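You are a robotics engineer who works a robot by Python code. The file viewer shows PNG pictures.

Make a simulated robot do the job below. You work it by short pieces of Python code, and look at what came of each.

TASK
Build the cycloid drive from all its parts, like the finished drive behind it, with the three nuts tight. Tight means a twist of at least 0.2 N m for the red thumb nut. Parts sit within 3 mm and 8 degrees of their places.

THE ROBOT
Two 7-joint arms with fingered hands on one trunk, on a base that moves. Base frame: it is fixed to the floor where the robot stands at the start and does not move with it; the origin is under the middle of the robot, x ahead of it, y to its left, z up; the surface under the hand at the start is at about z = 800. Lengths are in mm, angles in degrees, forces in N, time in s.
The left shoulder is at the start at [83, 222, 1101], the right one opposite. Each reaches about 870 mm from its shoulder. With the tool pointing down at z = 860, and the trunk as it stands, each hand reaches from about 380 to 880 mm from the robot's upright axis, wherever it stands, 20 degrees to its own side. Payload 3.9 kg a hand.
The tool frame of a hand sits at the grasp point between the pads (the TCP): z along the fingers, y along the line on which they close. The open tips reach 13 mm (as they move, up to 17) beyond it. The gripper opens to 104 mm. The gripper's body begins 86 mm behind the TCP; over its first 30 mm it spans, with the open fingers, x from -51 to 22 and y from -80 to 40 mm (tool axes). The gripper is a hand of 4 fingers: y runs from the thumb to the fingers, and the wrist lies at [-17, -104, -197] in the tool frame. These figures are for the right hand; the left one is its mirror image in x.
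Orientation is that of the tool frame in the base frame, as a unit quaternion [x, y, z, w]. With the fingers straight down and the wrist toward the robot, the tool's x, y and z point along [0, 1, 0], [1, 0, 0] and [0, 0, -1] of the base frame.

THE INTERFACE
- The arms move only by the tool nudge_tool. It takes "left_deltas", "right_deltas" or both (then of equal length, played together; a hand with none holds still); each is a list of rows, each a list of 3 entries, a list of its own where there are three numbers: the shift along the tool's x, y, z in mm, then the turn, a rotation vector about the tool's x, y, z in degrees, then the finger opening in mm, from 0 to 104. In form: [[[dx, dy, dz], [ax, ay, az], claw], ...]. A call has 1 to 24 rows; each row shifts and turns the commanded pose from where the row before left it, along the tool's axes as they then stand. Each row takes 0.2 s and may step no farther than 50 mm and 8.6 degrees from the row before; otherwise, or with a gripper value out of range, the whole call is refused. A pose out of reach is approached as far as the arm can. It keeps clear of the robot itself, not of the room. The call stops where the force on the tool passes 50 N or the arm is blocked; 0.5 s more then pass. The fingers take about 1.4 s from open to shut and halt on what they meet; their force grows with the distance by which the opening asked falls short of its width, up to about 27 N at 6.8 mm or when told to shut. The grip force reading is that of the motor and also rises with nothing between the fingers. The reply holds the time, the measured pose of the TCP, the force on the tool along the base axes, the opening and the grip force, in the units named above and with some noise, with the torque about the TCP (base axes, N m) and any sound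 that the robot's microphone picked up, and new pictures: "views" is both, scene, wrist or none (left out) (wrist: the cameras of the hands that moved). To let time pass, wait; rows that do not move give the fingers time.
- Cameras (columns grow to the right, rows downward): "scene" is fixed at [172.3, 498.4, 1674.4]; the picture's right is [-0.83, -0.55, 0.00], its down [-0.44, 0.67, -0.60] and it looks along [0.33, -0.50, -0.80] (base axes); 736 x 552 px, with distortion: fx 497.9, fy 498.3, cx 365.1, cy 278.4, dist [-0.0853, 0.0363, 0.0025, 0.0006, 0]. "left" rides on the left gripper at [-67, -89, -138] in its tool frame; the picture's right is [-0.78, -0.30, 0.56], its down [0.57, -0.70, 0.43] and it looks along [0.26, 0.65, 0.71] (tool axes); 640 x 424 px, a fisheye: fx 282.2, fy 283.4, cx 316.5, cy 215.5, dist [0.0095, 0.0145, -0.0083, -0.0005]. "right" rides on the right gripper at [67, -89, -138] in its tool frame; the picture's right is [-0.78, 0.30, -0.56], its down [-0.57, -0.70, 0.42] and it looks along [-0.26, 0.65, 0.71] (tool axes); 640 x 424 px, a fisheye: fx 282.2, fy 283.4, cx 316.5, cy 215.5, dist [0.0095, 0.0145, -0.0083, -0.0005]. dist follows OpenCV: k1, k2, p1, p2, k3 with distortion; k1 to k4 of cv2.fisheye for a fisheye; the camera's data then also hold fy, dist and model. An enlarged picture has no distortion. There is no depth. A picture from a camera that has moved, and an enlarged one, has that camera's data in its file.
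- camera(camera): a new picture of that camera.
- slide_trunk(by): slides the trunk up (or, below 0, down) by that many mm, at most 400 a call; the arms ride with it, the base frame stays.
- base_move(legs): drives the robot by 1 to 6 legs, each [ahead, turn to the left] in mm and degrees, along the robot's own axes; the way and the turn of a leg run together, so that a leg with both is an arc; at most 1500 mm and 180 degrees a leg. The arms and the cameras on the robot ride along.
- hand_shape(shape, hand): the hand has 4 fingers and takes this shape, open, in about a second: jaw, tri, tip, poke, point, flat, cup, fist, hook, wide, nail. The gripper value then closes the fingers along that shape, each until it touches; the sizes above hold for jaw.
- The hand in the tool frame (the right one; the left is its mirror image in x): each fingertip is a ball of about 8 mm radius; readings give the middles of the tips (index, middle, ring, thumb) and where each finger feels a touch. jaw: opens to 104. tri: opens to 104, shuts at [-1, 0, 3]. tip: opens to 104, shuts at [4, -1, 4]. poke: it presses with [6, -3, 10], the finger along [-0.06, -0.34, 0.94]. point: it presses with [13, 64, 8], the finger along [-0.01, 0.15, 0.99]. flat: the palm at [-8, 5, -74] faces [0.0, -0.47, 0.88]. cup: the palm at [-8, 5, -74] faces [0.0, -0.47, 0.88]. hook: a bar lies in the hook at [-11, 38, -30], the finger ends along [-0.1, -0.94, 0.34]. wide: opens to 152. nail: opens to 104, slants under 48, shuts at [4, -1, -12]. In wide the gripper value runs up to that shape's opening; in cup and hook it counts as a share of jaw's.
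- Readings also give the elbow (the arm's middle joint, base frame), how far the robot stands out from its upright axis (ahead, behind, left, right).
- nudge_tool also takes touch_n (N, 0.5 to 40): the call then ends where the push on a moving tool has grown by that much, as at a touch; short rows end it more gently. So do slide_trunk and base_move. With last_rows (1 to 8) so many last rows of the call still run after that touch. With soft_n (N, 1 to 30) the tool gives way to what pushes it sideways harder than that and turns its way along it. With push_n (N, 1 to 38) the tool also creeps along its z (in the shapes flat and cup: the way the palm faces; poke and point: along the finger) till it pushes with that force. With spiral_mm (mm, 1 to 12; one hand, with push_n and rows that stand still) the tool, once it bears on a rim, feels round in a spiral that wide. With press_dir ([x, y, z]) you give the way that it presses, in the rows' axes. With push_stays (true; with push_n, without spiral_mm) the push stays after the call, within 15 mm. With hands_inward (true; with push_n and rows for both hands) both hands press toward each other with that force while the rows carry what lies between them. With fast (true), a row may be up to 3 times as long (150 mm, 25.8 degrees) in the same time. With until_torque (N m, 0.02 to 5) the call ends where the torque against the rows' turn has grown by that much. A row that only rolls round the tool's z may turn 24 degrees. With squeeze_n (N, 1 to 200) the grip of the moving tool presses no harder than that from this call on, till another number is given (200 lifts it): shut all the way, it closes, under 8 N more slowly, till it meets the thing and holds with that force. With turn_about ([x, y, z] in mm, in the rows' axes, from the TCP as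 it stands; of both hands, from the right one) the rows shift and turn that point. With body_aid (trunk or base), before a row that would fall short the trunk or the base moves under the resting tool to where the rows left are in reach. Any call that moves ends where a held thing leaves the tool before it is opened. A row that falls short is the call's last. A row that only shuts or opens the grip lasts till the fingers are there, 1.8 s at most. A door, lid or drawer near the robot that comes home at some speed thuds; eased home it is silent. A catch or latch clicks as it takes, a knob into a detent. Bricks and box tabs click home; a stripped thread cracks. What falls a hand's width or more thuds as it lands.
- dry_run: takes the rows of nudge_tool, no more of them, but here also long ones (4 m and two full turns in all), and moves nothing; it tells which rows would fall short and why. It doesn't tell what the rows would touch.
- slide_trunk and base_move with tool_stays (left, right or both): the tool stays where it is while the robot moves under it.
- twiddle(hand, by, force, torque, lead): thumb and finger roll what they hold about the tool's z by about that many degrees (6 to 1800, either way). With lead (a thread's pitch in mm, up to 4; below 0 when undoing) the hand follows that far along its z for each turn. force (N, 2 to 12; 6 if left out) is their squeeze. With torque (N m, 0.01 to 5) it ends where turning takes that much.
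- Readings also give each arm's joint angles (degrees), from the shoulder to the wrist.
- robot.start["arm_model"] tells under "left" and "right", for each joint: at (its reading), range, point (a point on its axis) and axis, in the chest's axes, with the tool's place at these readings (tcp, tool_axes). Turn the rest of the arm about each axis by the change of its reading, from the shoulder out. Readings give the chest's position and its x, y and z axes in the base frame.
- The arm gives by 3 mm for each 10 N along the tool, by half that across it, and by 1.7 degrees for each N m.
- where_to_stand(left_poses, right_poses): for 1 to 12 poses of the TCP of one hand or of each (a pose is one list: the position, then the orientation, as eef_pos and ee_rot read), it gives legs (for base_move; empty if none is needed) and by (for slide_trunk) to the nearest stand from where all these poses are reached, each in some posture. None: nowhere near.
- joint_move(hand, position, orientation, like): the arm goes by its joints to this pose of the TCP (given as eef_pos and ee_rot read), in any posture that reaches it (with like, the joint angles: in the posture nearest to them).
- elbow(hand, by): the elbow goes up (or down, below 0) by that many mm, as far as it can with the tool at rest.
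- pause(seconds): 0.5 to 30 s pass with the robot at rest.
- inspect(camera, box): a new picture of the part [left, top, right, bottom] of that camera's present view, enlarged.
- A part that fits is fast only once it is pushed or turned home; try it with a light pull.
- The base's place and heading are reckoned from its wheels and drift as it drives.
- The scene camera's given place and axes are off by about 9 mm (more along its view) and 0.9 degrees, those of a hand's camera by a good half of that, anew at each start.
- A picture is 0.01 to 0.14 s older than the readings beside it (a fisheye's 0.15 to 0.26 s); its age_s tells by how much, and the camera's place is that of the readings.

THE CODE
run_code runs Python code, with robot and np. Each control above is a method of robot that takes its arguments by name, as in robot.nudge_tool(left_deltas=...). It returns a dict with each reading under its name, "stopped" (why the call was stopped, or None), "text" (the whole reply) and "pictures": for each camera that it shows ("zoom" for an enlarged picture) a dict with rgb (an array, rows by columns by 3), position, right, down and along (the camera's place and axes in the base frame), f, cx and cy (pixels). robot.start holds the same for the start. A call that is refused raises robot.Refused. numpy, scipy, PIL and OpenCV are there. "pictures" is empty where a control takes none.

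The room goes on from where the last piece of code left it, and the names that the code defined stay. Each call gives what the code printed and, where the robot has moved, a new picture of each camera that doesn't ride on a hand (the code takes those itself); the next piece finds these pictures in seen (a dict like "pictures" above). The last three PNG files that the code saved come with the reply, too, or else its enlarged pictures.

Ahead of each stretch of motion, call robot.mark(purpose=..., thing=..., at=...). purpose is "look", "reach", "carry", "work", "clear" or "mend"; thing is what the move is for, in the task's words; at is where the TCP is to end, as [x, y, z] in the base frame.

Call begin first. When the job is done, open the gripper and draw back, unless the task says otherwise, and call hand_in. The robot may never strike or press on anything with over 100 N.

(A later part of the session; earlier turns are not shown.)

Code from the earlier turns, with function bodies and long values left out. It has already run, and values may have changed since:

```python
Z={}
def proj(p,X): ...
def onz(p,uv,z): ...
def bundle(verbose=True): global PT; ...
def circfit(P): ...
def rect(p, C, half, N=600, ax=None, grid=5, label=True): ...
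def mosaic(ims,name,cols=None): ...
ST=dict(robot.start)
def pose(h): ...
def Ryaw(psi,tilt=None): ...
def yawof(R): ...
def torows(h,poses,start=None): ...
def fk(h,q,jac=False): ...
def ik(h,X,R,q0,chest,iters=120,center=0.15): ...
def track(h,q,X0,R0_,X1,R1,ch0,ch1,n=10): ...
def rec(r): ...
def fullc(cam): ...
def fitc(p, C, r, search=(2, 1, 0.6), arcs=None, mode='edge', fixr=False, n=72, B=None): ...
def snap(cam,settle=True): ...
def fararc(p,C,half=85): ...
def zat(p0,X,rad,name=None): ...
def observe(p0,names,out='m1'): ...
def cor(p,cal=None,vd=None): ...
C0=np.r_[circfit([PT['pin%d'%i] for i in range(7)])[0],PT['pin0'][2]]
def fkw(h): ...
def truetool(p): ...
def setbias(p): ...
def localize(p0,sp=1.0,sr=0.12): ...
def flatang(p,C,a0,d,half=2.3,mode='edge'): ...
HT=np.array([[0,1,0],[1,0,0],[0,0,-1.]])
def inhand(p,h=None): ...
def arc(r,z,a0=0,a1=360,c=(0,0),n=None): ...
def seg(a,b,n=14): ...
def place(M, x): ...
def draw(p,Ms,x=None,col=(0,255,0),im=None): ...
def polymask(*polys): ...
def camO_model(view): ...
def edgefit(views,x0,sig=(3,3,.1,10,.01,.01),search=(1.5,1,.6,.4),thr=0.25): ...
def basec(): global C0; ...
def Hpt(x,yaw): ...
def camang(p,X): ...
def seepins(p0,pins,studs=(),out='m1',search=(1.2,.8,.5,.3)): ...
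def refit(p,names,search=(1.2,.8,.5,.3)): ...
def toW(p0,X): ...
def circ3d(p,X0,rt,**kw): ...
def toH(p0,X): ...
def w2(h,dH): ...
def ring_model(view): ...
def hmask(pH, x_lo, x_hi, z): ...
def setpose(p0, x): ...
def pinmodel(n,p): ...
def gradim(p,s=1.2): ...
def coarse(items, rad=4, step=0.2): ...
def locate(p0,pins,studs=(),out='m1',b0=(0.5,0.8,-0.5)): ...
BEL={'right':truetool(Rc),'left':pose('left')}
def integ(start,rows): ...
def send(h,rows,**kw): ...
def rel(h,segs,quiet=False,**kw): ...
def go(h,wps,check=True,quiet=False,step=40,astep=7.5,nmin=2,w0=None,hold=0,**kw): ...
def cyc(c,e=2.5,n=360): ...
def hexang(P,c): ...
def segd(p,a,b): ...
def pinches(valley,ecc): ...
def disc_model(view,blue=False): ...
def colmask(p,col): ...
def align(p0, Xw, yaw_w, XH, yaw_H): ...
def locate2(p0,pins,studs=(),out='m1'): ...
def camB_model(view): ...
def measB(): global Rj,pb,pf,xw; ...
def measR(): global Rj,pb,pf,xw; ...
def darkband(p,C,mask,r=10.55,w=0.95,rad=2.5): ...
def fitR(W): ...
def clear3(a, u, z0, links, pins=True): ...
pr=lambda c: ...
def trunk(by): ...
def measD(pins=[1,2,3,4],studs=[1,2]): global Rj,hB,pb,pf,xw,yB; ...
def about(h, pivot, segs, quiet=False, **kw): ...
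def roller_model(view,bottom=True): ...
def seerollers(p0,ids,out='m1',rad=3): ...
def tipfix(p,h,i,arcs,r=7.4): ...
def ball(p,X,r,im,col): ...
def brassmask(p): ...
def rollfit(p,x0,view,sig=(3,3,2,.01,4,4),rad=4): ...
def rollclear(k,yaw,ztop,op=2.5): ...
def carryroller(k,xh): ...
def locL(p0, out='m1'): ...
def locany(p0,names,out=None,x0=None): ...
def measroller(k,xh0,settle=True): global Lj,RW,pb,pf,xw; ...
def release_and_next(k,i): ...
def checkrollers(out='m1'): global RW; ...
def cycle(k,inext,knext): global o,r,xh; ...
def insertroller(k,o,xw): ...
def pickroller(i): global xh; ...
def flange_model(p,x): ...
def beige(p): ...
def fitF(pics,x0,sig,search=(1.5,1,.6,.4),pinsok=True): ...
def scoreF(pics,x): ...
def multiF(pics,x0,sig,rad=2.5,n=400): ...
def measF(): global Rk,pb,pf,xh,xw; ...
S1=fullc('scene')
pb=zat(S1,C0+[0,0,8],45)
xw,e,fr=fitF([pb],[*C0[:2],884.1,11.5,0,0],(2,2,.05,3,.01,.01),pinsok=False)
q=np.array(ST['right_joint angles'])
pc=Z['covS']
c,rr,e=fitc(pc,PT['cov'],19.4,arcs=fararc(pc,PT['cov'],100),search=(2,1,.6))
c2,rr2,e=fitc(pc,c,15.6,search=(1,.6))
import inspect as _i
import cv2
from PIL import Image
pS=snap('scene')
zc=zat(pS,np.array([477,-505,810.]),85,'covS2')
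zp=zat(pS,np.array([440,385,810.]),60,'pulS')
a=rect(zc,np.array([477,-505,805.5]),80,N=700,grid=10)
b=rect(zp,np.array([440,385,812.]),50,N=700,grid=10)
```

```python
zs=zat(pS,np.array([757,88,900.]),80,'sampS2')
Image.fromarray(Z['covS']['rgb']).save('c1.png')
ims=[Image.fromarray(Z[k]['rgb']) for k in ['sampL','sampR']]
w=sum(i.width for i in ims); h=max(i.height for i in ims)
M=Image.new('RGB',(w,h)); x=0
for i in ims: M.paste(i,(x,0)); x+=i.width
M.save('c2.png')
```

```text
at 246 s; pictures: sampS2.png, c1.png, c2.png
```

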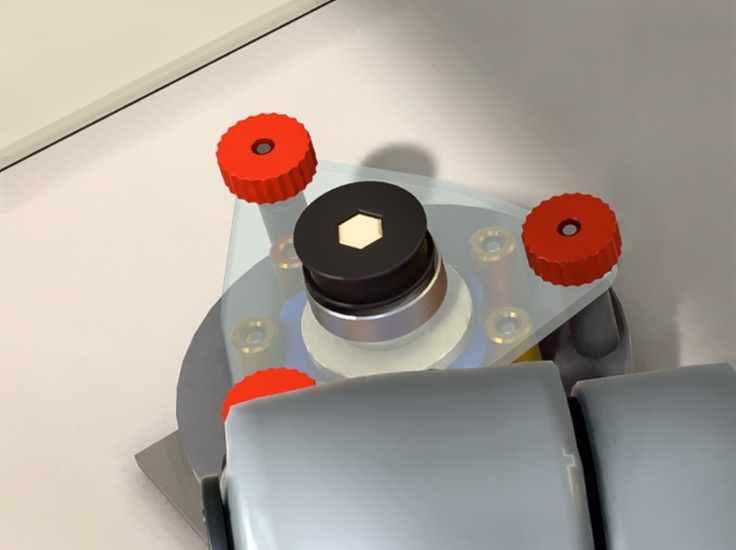

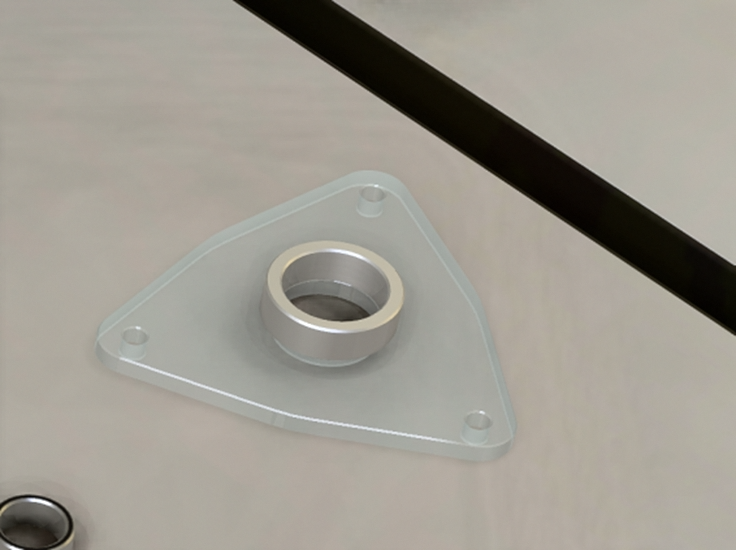

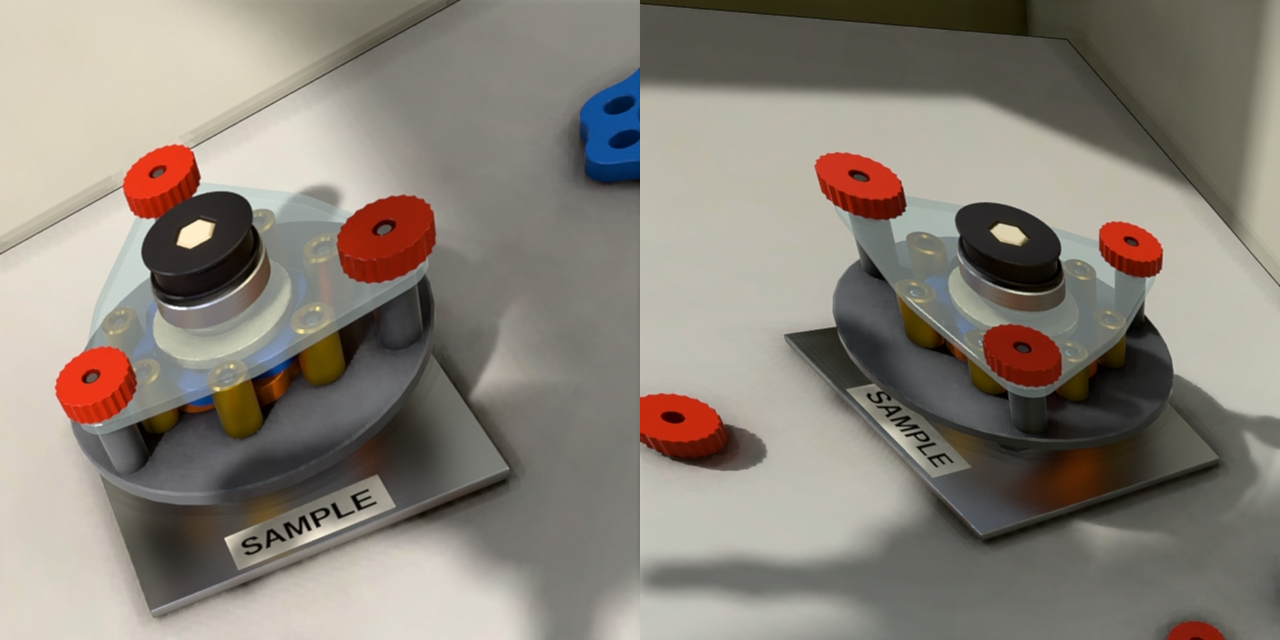

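```python
pR=snap('right')
Image.fromarray(pR['rgb']).resize((1280,848),Image.LANCZOS).save('r.png')
z1=zat(pR,np.array([462,-52.3,895.]),45,'flR')
z2=zat(pS,np.array([462,-52.3,895.]),45,'flS')
ims=[Image.fromarray(z1['rgb']),Image.fromarray(z2['rgb'])]
def hcat(ims,name):
    ims=[Image.fromarray(i) if isinstance(i,np.ndarray) else i for i in ims]
    w=sum(i.width for i in ims); h=max(i.height for i in ims)
    M=Image.new('RGB',(w,h)); x=0
    for i in ims: M.paste(i,(x,0)); x+=i.width
    M.save(name)
hcat(ims,'c1.png')
hcat([Z['brgS']['rgb'],Z['brg_last']['rgb']],'c2.png')
Image.fromarray(pR['rgb']).resize((1280,848),Image.LANCZOS).save('r.png')
```

```text
at 247 s; pictures: scene, c1.png, c2.png, r.png
```

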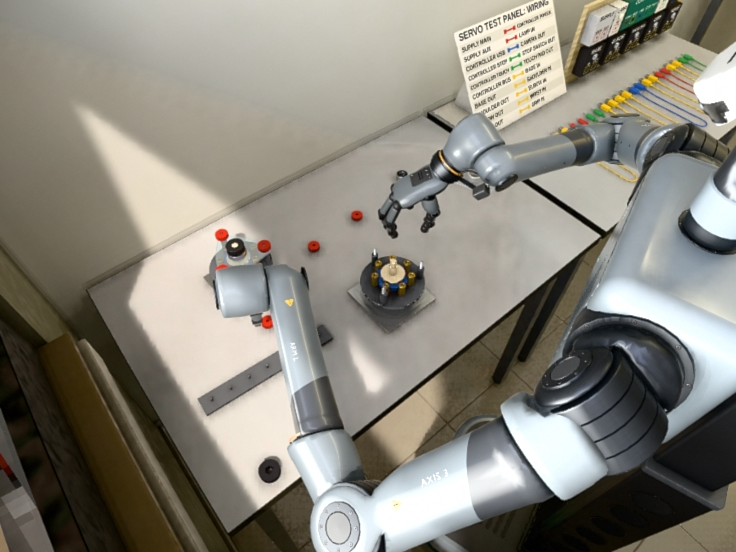

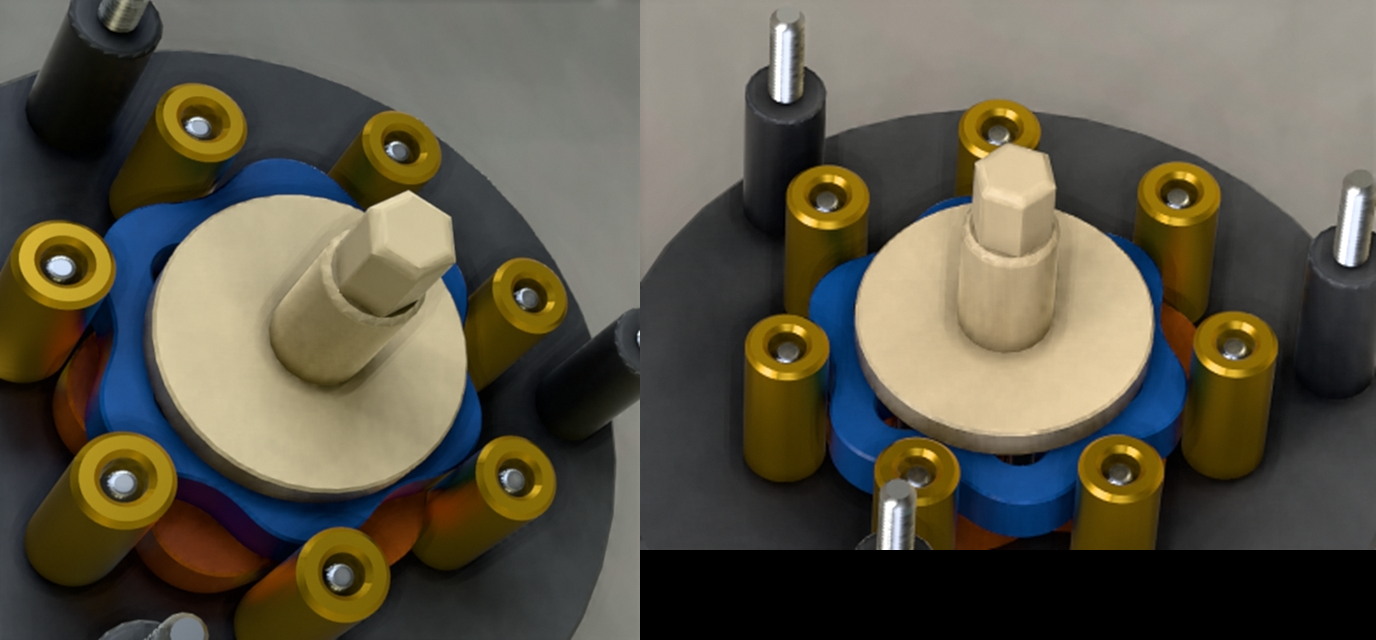

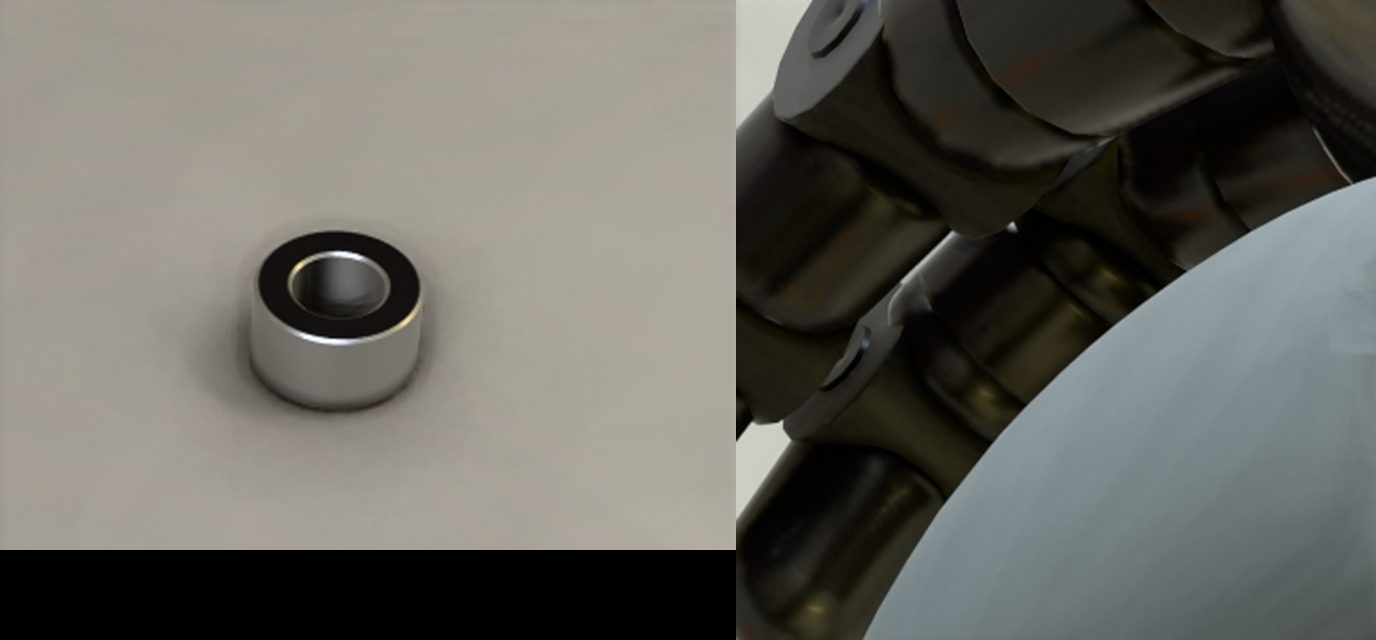

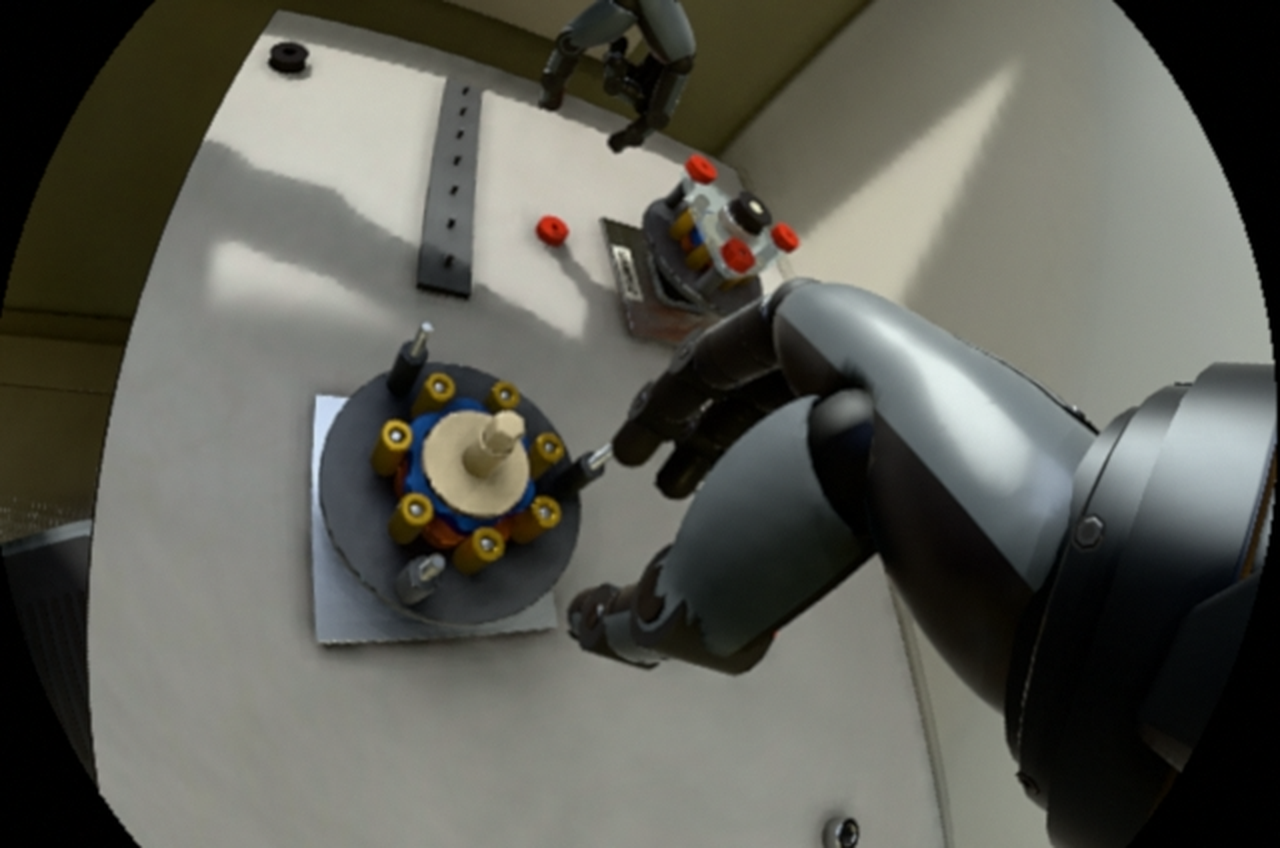

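```python
z1=zat(pR,np.array([757,88,900.]),50,'sampR3')
c=Z['covS']
u=proj(cor(c),np.array([477,-505.2,810.]))
print(u)
u=np.ravel(u)
im=Image.fromarray(c['rgb']).crop((int(u[0]-110),int(u[1]-100),int(u[0]+110),int(u[1]+100))).resize((880,800),Image.LANCZOS)
hcat([Image.fromarray(z1['rgb']).resize((800,800)),im],'c1.png')
```

```text
[[330.62 303.2 ]]
at 247 s; pictures: sampR3.png, c1.png
```

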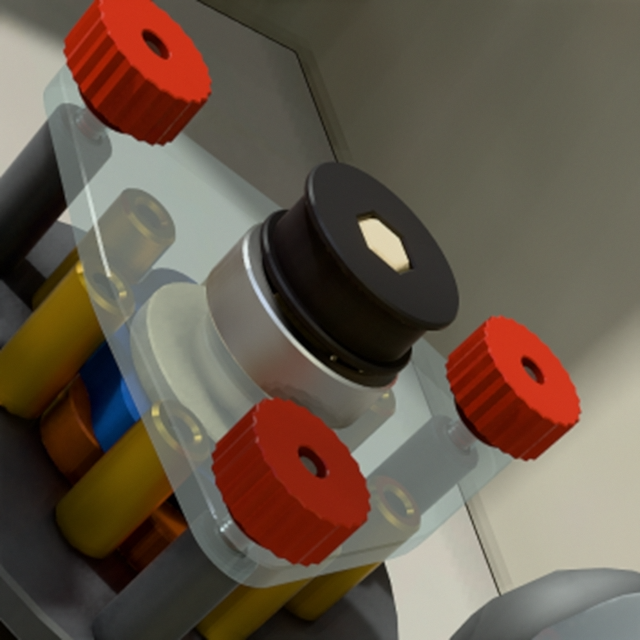

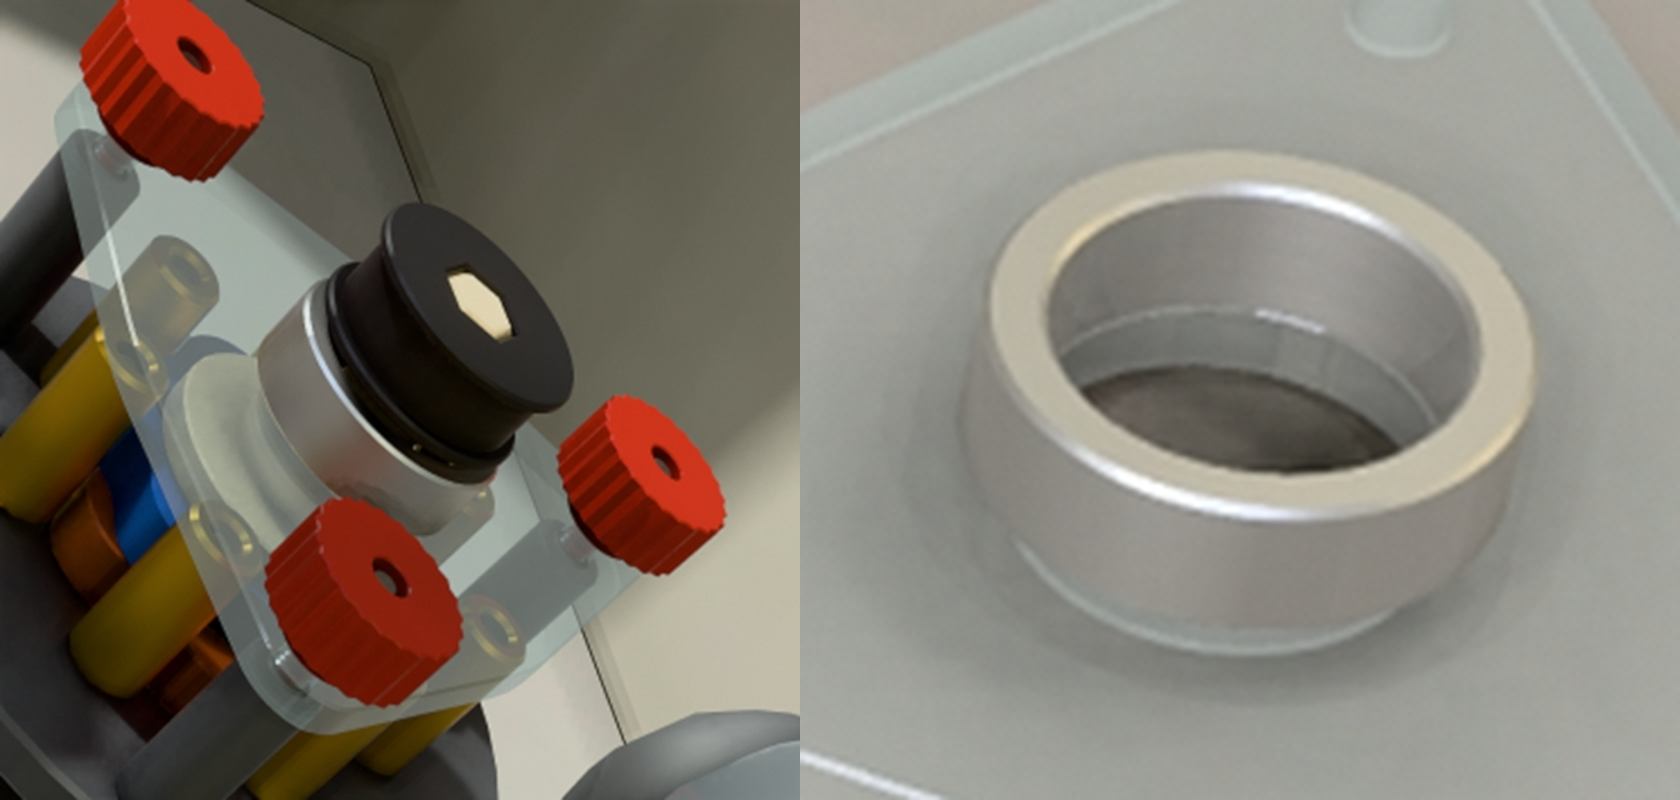

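```python
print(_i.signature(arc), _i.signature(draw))
z1=zat(pR,np.array([750,84,892.]),30,'sampR4')
p=cor(z1)
S=np.array([756.7,88.9,0])
def circ(c,r,n=120):
    t=np.linspace(0,2*np.pi,n)
    return np.c_[c[0]+r*np.cos(t),c[1]+r*np.sin(t),np.full(n,c[2])]
def over(z,cs,scale=1.4,enh=False,pp=None):
    p=cor(z) if pp is None else pp
    rgb=z['rgb']
    if enh:
        lab=cv2.cvtColor(rgb,cv2.COLOR_RGB2LAB); lab[...,0]=cv2.createCLAHE(4,(4,4)).apply(lab[...,0]); rgb=cv2.cvtColor(lab,cv2.COLOR_LAB2RGB)
    im=cv2.resize(rgb,None,fx=scale,fy=scale,interpolation=cv2.INTER_CUBIC)
    for P,col in cs:
        uv=(proj(p,P)+0.5)*scale-0.5
        for a in uv[::2]:
            cv2.circle(im,(int(round(a[0])),int(round(a[1]))),1,col,-1)
    return im
cs=[(circ(S+[0,0,884.1],15),(255,0,0)),(circ(S+[0,0,889],15.2),(0,255,0)),(circ(S+[0,0,895],19.5),(0,0,255)),(circ(S+[0,0,884.1],24),(255,0,255)),(circ(S+[0,0,906.5],19.5),(0,255,255))]
hcat([over(z1,[],enh=True),over(z1,cs)],'c1.png')
```

```text
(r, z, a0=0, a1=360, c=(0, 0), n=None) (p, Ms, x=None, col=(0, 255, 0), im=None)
at 247 s; pictures: sampR4.png, c1.png
```

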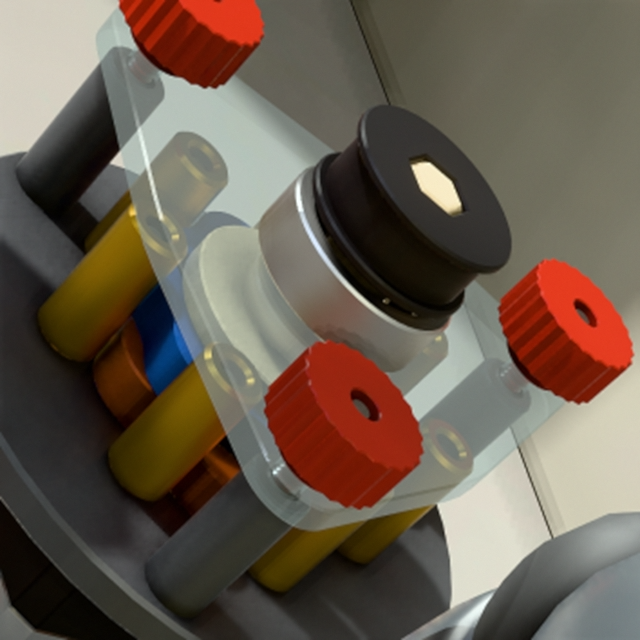

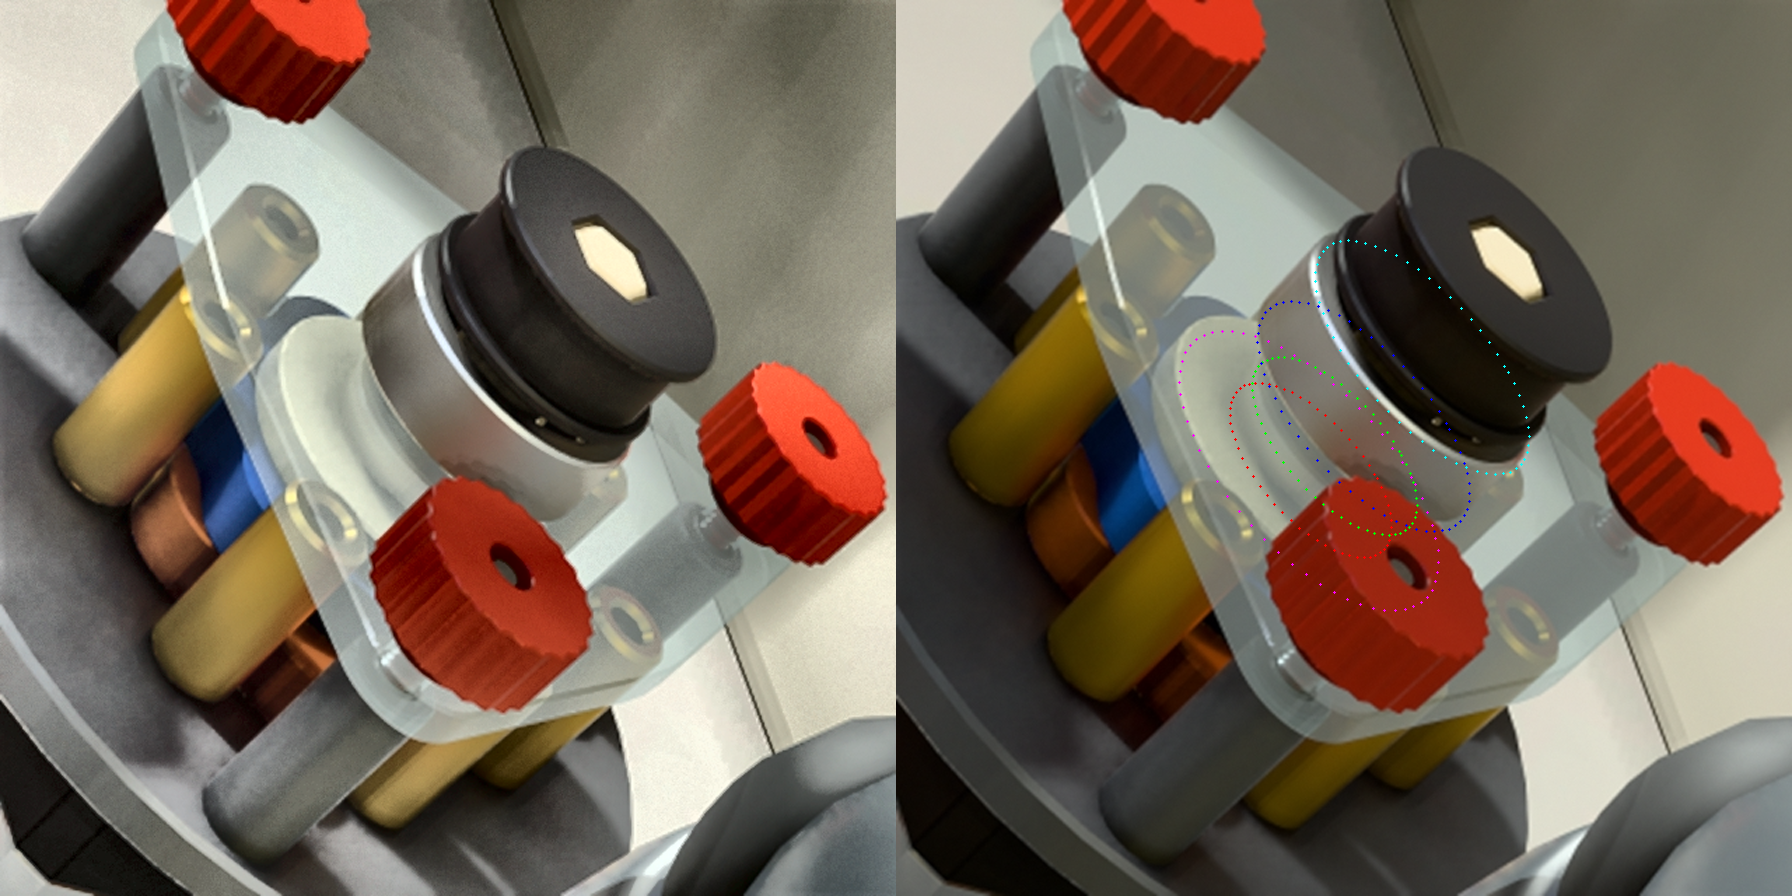

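```python
z2=zat(pS,np.array([754,92,892.]),30,'sampS3')
def cropover(z,X,half,cs,scale,enh):
    im=over(z,cs,scale=scale,enh=enh)
    u=(np.ravel(proj(cor(z),X))+0.5)*scale
    x0=int(max(0,u[0]-half)); y0=int(max(0,u[1]-half))
    return im[y0:y0+2*half,x0:x0+2*half]
X=S+[0,0,890]
r1=[cropover(z2,X,280,[],2.6,True),cropover(Z['sampR'],X,280,[],4,True),cropover(Z['sampL'],X,280,[],3.2,True)]
r2=[cropover(z2,X,280,cs,2.6,False),cropover(Z['sampR'],X,280,cs,4,False),cropover(Z['sampL'],X,280,cs,3.2,False)]
Image.fromarray(np.vstack([np.hstack(r1),np.hstack(r2)])).save('c1.png')
```

```text
at 247 s; pictures: sampS3.png, c1.png
```

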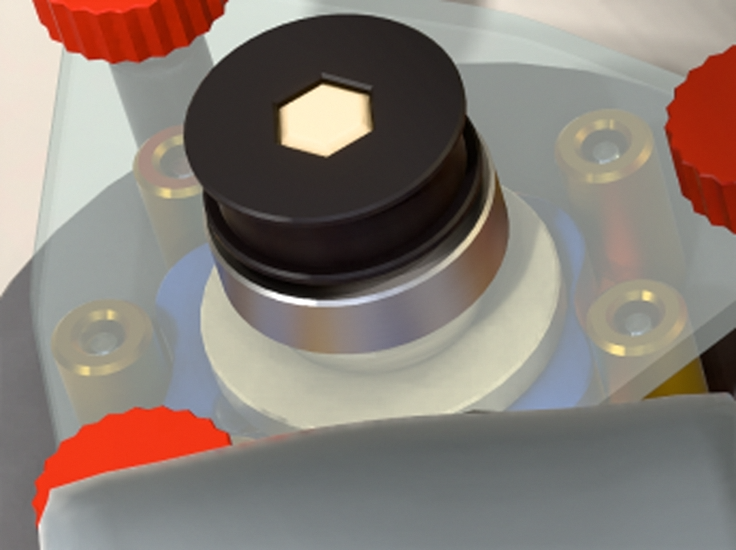

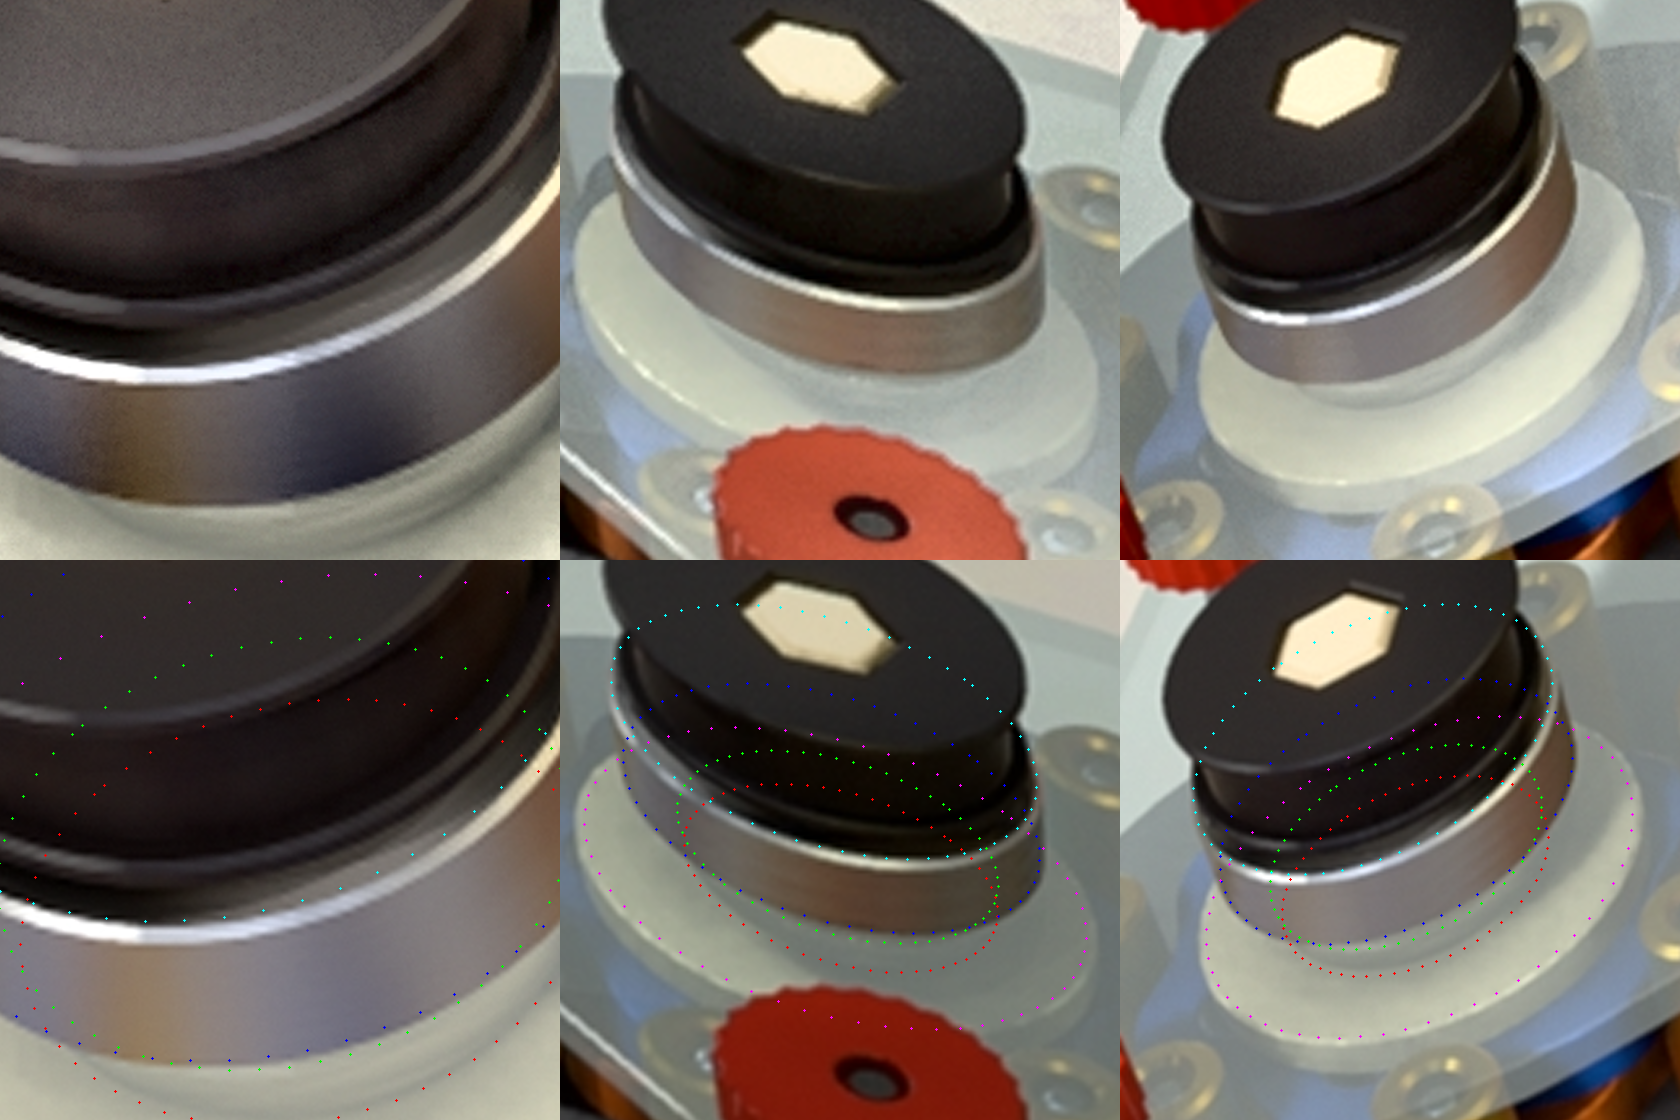

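```python
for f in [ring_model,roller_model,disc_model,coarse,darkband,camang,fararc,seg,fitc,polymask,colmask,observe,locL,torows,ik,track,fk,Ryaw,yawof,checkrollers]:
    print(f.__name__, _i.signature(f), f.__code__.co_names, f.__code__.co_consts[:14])
import dis
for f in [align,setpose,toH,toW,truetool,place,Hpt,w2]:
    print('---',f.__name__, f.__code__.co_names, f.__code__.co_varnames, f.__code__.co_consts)
print(ST['right_fingertips'], ST['right_joint angles'], ST['right_eef_pos'])
```

```text
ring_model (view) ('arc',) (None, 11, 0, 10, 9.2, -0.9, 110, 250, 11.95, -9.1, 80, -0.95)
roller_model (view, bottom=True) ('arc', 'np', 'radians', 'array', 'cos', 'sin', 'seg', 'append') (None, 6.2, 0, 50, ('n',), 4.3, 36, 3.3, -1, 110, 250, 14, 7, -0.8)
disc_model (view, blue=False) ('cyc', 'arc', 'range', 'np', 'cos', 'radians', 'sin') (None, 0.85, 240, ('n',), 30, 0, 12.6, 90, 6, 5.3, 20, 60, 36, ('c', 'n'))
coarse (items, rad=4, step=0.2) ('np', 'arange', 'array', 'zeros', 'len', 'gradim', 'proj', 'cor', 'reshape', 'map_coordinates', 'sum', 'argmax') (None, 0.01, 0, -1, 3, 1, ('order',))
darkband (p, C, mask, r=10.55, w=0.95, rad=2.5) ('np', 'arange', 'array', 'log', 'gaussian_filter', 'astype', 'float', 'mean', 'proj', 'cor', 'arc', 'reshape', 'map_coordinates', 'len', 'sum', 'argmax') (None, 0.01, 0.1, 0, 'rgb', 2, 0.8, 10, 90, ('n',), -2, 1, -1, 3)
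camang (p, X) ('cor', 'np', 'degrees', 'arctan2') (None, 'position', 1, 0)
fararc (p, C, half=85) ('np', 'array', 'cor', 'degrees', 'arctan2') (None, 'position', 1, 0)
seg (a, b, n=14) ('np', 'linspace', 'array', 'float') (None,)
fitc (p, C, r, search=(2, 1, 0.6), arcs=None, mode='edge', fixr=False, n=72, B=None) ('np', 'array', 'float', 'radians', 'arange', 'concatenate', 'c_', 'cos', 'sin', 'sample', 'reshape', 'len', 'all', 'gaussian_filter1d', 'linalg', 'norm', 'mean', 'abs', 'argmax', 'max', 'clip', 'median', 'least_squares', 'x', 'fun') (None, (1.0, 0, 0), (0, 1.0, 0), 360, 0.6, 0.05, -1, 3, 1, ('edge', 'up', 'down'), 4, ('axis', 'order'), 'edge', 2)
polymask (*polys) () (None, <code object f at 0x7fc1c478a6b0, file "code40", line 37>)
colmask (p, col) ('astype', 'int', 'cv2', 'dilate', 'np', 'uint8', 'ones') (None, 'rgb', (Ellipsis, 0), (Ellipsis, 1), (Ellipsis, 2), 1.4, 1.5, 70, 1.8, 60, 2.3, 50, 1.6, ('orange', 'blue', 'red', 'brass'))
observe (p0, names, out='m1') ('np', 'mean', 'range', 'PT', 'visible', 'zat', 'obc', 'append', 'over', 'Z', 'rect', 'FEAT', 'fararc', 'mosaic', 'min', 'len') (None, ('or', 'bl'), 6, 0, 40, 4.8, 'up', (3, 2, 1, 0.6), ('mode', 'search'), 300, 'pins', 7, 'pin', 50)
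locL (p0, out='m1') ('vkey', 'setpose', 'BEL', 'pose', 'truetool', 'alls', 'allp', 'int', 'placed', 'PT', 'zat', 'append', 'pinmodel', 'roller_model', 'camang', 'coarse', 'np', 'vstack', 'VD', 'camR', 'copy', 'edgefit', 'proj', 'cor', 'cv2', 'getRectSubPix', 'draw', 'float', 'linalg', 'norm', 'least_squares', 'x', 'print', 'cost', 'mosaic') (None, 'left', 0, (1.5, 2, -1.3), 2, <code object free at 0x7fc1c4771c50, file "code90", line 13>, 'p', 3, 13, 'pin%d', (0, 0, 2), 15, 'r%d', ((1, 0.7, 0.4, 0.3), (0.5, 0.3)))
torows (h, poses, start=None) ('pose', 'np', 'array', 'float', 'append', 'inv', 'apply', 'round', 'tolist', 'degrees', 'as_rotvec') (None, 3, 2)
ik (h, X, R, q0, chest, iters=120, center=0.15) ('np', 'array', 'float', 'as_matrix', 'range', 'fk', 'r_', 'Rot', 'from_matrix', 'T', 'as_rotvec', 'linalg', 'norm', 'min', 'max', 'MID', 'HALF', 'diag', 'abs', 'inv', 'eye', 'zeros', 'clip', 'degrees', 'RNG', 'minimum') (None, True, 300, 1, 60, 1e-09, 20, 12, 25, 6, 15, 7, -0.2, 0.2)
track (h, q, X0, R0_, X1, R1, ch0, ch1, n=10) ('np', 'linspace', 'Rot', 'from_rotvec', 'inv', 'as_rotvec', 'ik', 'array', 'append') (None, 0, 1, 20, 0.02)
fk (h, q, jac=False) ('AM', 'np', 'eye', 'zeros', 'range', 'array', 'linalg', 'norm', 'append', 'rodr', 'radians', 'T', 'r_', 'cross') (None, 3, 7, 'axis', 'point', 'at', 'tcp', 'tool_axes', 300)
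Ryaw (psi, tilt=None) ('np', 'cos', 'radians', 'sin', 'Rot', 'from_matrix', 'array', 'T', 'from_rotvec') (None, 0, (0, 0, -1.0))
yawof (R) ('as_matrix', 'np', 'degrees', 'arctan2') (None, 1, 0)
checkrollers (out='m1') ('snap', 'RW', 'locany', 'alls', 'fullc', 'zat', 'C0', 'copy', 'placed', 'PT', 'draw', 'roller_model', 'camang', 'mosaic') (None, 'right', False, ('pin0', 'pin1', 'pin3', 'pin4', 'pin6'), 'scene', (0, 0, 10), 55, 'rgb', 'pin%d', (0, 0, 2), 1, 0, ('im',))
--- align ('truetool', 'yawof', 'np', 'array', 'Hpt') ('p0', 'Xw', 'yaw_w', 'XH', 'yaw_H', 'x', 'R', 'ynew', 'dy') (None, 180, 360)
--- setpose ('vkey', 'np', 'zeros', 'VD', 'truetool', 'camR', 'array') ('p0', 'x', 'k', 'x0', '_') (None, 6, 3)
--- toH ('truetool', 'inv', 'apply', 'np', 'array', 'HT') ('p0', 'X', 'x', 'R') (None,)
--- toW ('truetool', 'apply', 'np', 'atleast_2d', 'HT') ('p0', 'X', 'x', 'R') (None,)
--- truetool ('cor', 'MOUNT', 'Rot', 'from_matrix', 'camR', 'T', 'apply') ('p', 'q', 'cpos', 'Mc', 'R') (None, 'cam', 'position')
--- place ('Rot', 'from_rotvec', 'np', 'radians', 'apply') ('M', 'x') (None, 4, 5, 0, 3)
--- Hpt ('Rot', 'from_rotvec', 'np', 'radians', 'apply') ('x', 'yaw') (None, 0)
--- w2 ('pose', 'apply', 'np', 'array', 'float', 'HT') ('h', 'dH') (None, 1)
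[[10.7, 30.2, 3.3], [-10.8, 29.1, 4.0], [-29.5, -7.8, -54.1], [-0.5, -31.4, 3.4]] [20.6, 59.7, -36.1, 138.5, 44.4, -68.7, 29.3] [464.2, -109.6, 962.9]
at 247 s; pictures: none, as the robot has not moved
```

```python
def show(f,n=400):
    out=[]
    for ins in dis.get_instructions(f):
        if ins.opname in('LOAD_FAST','LOAD_GLOBAL','LOAD_CONST','LOAD_ATTR','LOAD_METHOD','LOAD_DEREF','LOAD_FAST_LOAD_FAST','LOAD_FAST_CHECK'): out.append(str(ins.argval)[:22])
        elif ins.opname.startswith('STORE_F') or ins.opname=='STORE_DEREF': out.append('=>'+str(ins.argval)+';')
        elif ins.opname=='BINARY_OP': out.append(ins.argrepr)
        elif ins.opname in('RETURN_VALUE',): out.append('RET;')
        elif ins.opname=='UNPACK_SEQUENCE': out.append('UNP%d'%ins.arg)
        elif ins.opname=='BUILD_TUPLE': out.append('T%d'%ins.arg)
        elif ins.opname=='BINARY_SUBSCR': out.append('[]')
    print(f.__name__,':',' '.join(out[:n]));print()
for f in [edgefit,go,rel,align,setpose,draw,coarse,fitF,flange_model,zat,snap]: show(f)
print(HT)
```

```text
edgefit : np array x0 float =>('x', 'x'); copy =>x0; np array sig float =>sig; search =>s; =>data; views =>v; cor v 0 [] =>('q', 'q'); rgb [] astype np float32 =>im; im shape None 2 UNP2 =>('H', 'W'); q f [] x None 3 q position [] - q along [] @ / =>sc; v 1 [] =>M; proj q place ('M', 'x') =>uv; np gradient uv 0 ('axis',) =>t; t np linalg norm t 1 ('axis',) None None None T2 [] 1e-09 + /= =>t; np c_ t None None 1 T2 [] t None None 0 T2 [] T2 [] =>nr; np arange s sc * 4 - ('s', 'sc') * 4 + 0.25 =>('k', 'uv'); None None None T2 [] nr None None None T2 [] k None None None None T3 [] * + =>U; sum U im t T3 <code object <genexpr> (-1, 0, 1) 3 / =>val; np linalg norm gaussian_filter1d val 5 1 1 ('axis', 'order') 2 ('axis',) =>g; np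 sqrt g np exp -0.5 ('k', 's') sc * / 2 ** * * =>g; 0 g None None np abs k ('s', 'sc') * T2 uv None None 0 T2 [] 3 uv None None 0 T2 [] W 3 - & uv None None 1 T2 [] 3 & uv None None 1 T2 [] H 3 - & g max 1 thr & =>ok; len v 2 ok v 2 [] uv &= =>ok; data append ('q', 'M') ok [] ('uv', 'nr') k g argmax 1 [] None None None T2 [] * + ok [] nr ok [] sc T5 data T1 <code object dat at 0x =>dat; max 0.1 s 0.3 * =>fs; dat fs sig x0 T4 <code object res at 0x =>res; least_squares res x x =>x; np abs dat x =>e; x round float np median e 3 round float e 0.15 mean 2 T3 RET;

go : path ('h', 'wps') ('step', 'astep') nmin BEL h [] w0 ('start', 'w0') =>('rows', 'rows'); (0, 0, 0) (0, 0, 0) rows -1 [] 2 [] hold * += =>rows; check len rows 24 rows torows ('h', 'wps') =>('w', 'w'); 0 [] np isscalar w 1 [] Ryaw w 1 [] w 1 [] w 2 [] T3 =>w; BEL h [] =>cut; robot dry_run () h _deltas + cut =>d; fall short d text [] print DRY: d text [] range 0 len rows 24 =>i; send ('h', 'rows') ('i', 'i') 24 + T2 kw =>r; r stopped [] quiet brief h r print    belief BEL h [] 0 [] %.2f yawof BEL h [] 1 [] % r RET; =>w;

rel : BEL h [] UNP2 =>('p', 'R'); =>poses; segs UNP4 =>('d', 'dy'); =>('w', 'n'); range n =>i; p np array d float n / + =>p; Rot from_rotvec 0 0 np radians ('dy', 'n') / R * =>('R', 'poses'); append ('p', 'R') w T3 send h torows ('h', 'poses') BEL h [] T2 kw =>r; quiet brief ('h', 'r') print    belief BEL h [] 0 [] %.2f yawof BEL h [] 1 [] % r RET;

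align : truetool p0 UNP2 =>('x', 'R'); ('yaw_w', 'yaw_H') - =>('ynew', 'ynew'); yawof R - 180 + 360 % 180 - =>dy; np array Xw Hpt ('XH', 'ynew') - x - dy T2 RET;

setpose : vkey p0 =>k; np zeros 6 VD k truetool p0 UNP2 =>('x0', '_'); camR p0 np array x x0 - @ VD k [] None 3

draw : im p rgb [] copy im =>im; Ms =>M; proj cor p x M place M np array x float =>u; np all np abs u 5000 cv2 circle im int round u 0 [] int round u 1 [] T2 1 col -1 im RET;

coarse : np arange rad rad 0.01 + step =>t; np array t =>('a', 't'); =>('b', 'a'); b 0 =>b; =>a; =>D; np zeros len D =>sc; items UNP2 =>('p', 'X'); gradim p =>g; proj cor p X None [] D None None None T2 [] + reshape -1 3 =>('uv', 'sc'); map_coordinates ('g', 'uv') None None 1 T2 [] uv None None 0 T2 [] 1 ('order',) reshape len D -1 sum 1 += =>sc; ('D', 'sc') argmax [] RET; =>b; =>a;

fitF : np array x0 float =>x; range 2 =>it; =>views; pics =>p; flange_model ('p', 'x') =>Mm; beige p =>m; len Mm =>L; abs L (0, 2) [] L (-1, 2) [] - 1 L (0, 2) [] -5 L =>L; =>npin; Mm =>L; abs L (0, 2) [] L (-1, 2) [] - 1 L (0, 2) [] -5 L =>body; =>L; Mm =>L; abs L (0, 2) [] L (-1, 2) [] - 1 L (0, 2) [] -5 L =>pins; =>L; views append ('p', 'body') <code object <lambda>  m T3 pins pinsok views append ('p', 'pins') T2 edgefit ('views', 'x') ('sig', 'it') 0 search search -2 None ('sig', 'search') UNP3 =>('x', 'e'); =>fr; x e fr T3 RET; =>L; =>L; =>L;

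flange_model : Rot from_rotvec np radians x 4 [] x 5 [] 0 Rot from_rotvec 0 0 np radians x 3 [] * inv apply cor p position [] np array x None 3 - =>cam; np degrees np arctan2 cam 1 [] cam 0 [] =>v; cam T1 <code object seen at 0 =>seen; arc 24.8 -0.2 v 115 + v 160 + 16 ('n',) arc 24.8 -0.2 v 200 + v 245 + 16 ('n',) arc 24.8 -0.2 v 115 - v 115 + 80 ('n',) arc 25 -5.6 v 70 - v 70 + 50 ('n',) =>Mm; np array np sin np radians v np cos np radians v 0 =>s; range 6 =>k; np array 20 np cos k np pi * 3 / * 20 np sin k np pi * 3 / * 0 =>c; (-2, 2) =>sg; seg ('c', 's') sg * + (0, 0, -7) + ('c', 's') sg * + (0, 0, -23.5) + 24 =>('L', 'L'); seen L [] =>L; len L 3 Mm append L range 7 =>k; np array 6.3 np cos k np pi * 3 / * 6.3 np sin k np pi * 3 / * 37.3 =>hx; =>k; range 6 =>k; np cos np radians k 60 * 30 + v - -0.2 Mm append seg ('hx', 'k') [] (1, 1, 1) * ('hx', 'k') 1 + [] 12 1 -1 Mm seg s 7.45 * (0, 0, 2) + s 7.45 * (0, 0, 22) + 20 seg s 7.45 * (0, 0, 2) + s 7.45 * (0, 0, 22) + 20 += =>Mm; Mm RET; =>k;

zat : zoomAt p0 cam [] ('X', 'rad') name cor p0 ('p0',) RET;

snap : settle rec robot pause 0.5 ('seconds',) fullc cam =>p; cam scene logcam p p RET;

[[ 0.  1.  0.]
 [ 1.  0.  0.]
 [ 0.  0. -1.]]
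at 247 s; pictures: none, as the robot has not moved
```

```python
B=PT['brg'].copy()
yawB=30
tgt=B+[0,0,28]-Hpt(np.array([1.0,-1.1,0]),yawB)
robot.mark(purpose='reach',thing='output bearing',at=[float(v) for v in (B+[0,0,-1.5]).round(1)])
r=go('right',[([560,-270,925],34,46),(tgt,yawB,46)],w0=45)
p0=snap('right')
setpose(p0,(BEL['right'][0]+pose('right')[0]-[1.3,1.8,-1.5])/2)
zb=zat(p0,B,35,'brgH')
def brg_model(view,h=16.0):
    return [arc(14.0,0,n=90),arc(8.3,0,n=60),arc(15,-h+0.4,view-60,view+60,n=30)]
x0=np.r_[B,0,0,0]
im=draw(zb,brg_model(camang(zb,B)),x0)
pS=fullc('scene'); zs=zat(pS,B,35,'brgHS')
hcat([im,draw(zs,brg_model(camang(zs,B)),x0)],'c1.png')
```

```text
t=249.5 right pos [ 637.9 -393.7  839.6] yaw 30.41 z-axis [-0.45  0.13] w 44.2 gf 0.0 F [-0.3, -0.5, 1.2] M [-0.04, -0.03, -0.02] stop: None
   tips [[10.7, 30.2, 3.3], [-10.8, 29.1, 4.0], [-29.5, -7.8, -54.1], [-0.5, -31.4, 3.4]] q [27.6, 57.3, -28.8, 77.4, 77.6, -51.0, -24.2] chest 1224.0
    {"right joints allow a turn about the tool's z of": [150.0, -40.0]}
   belief [ 636.78 -397.29  843.87] 30.00
at 250 s; pictures: scene, brgH.png, brgHS.png, c1.png
```

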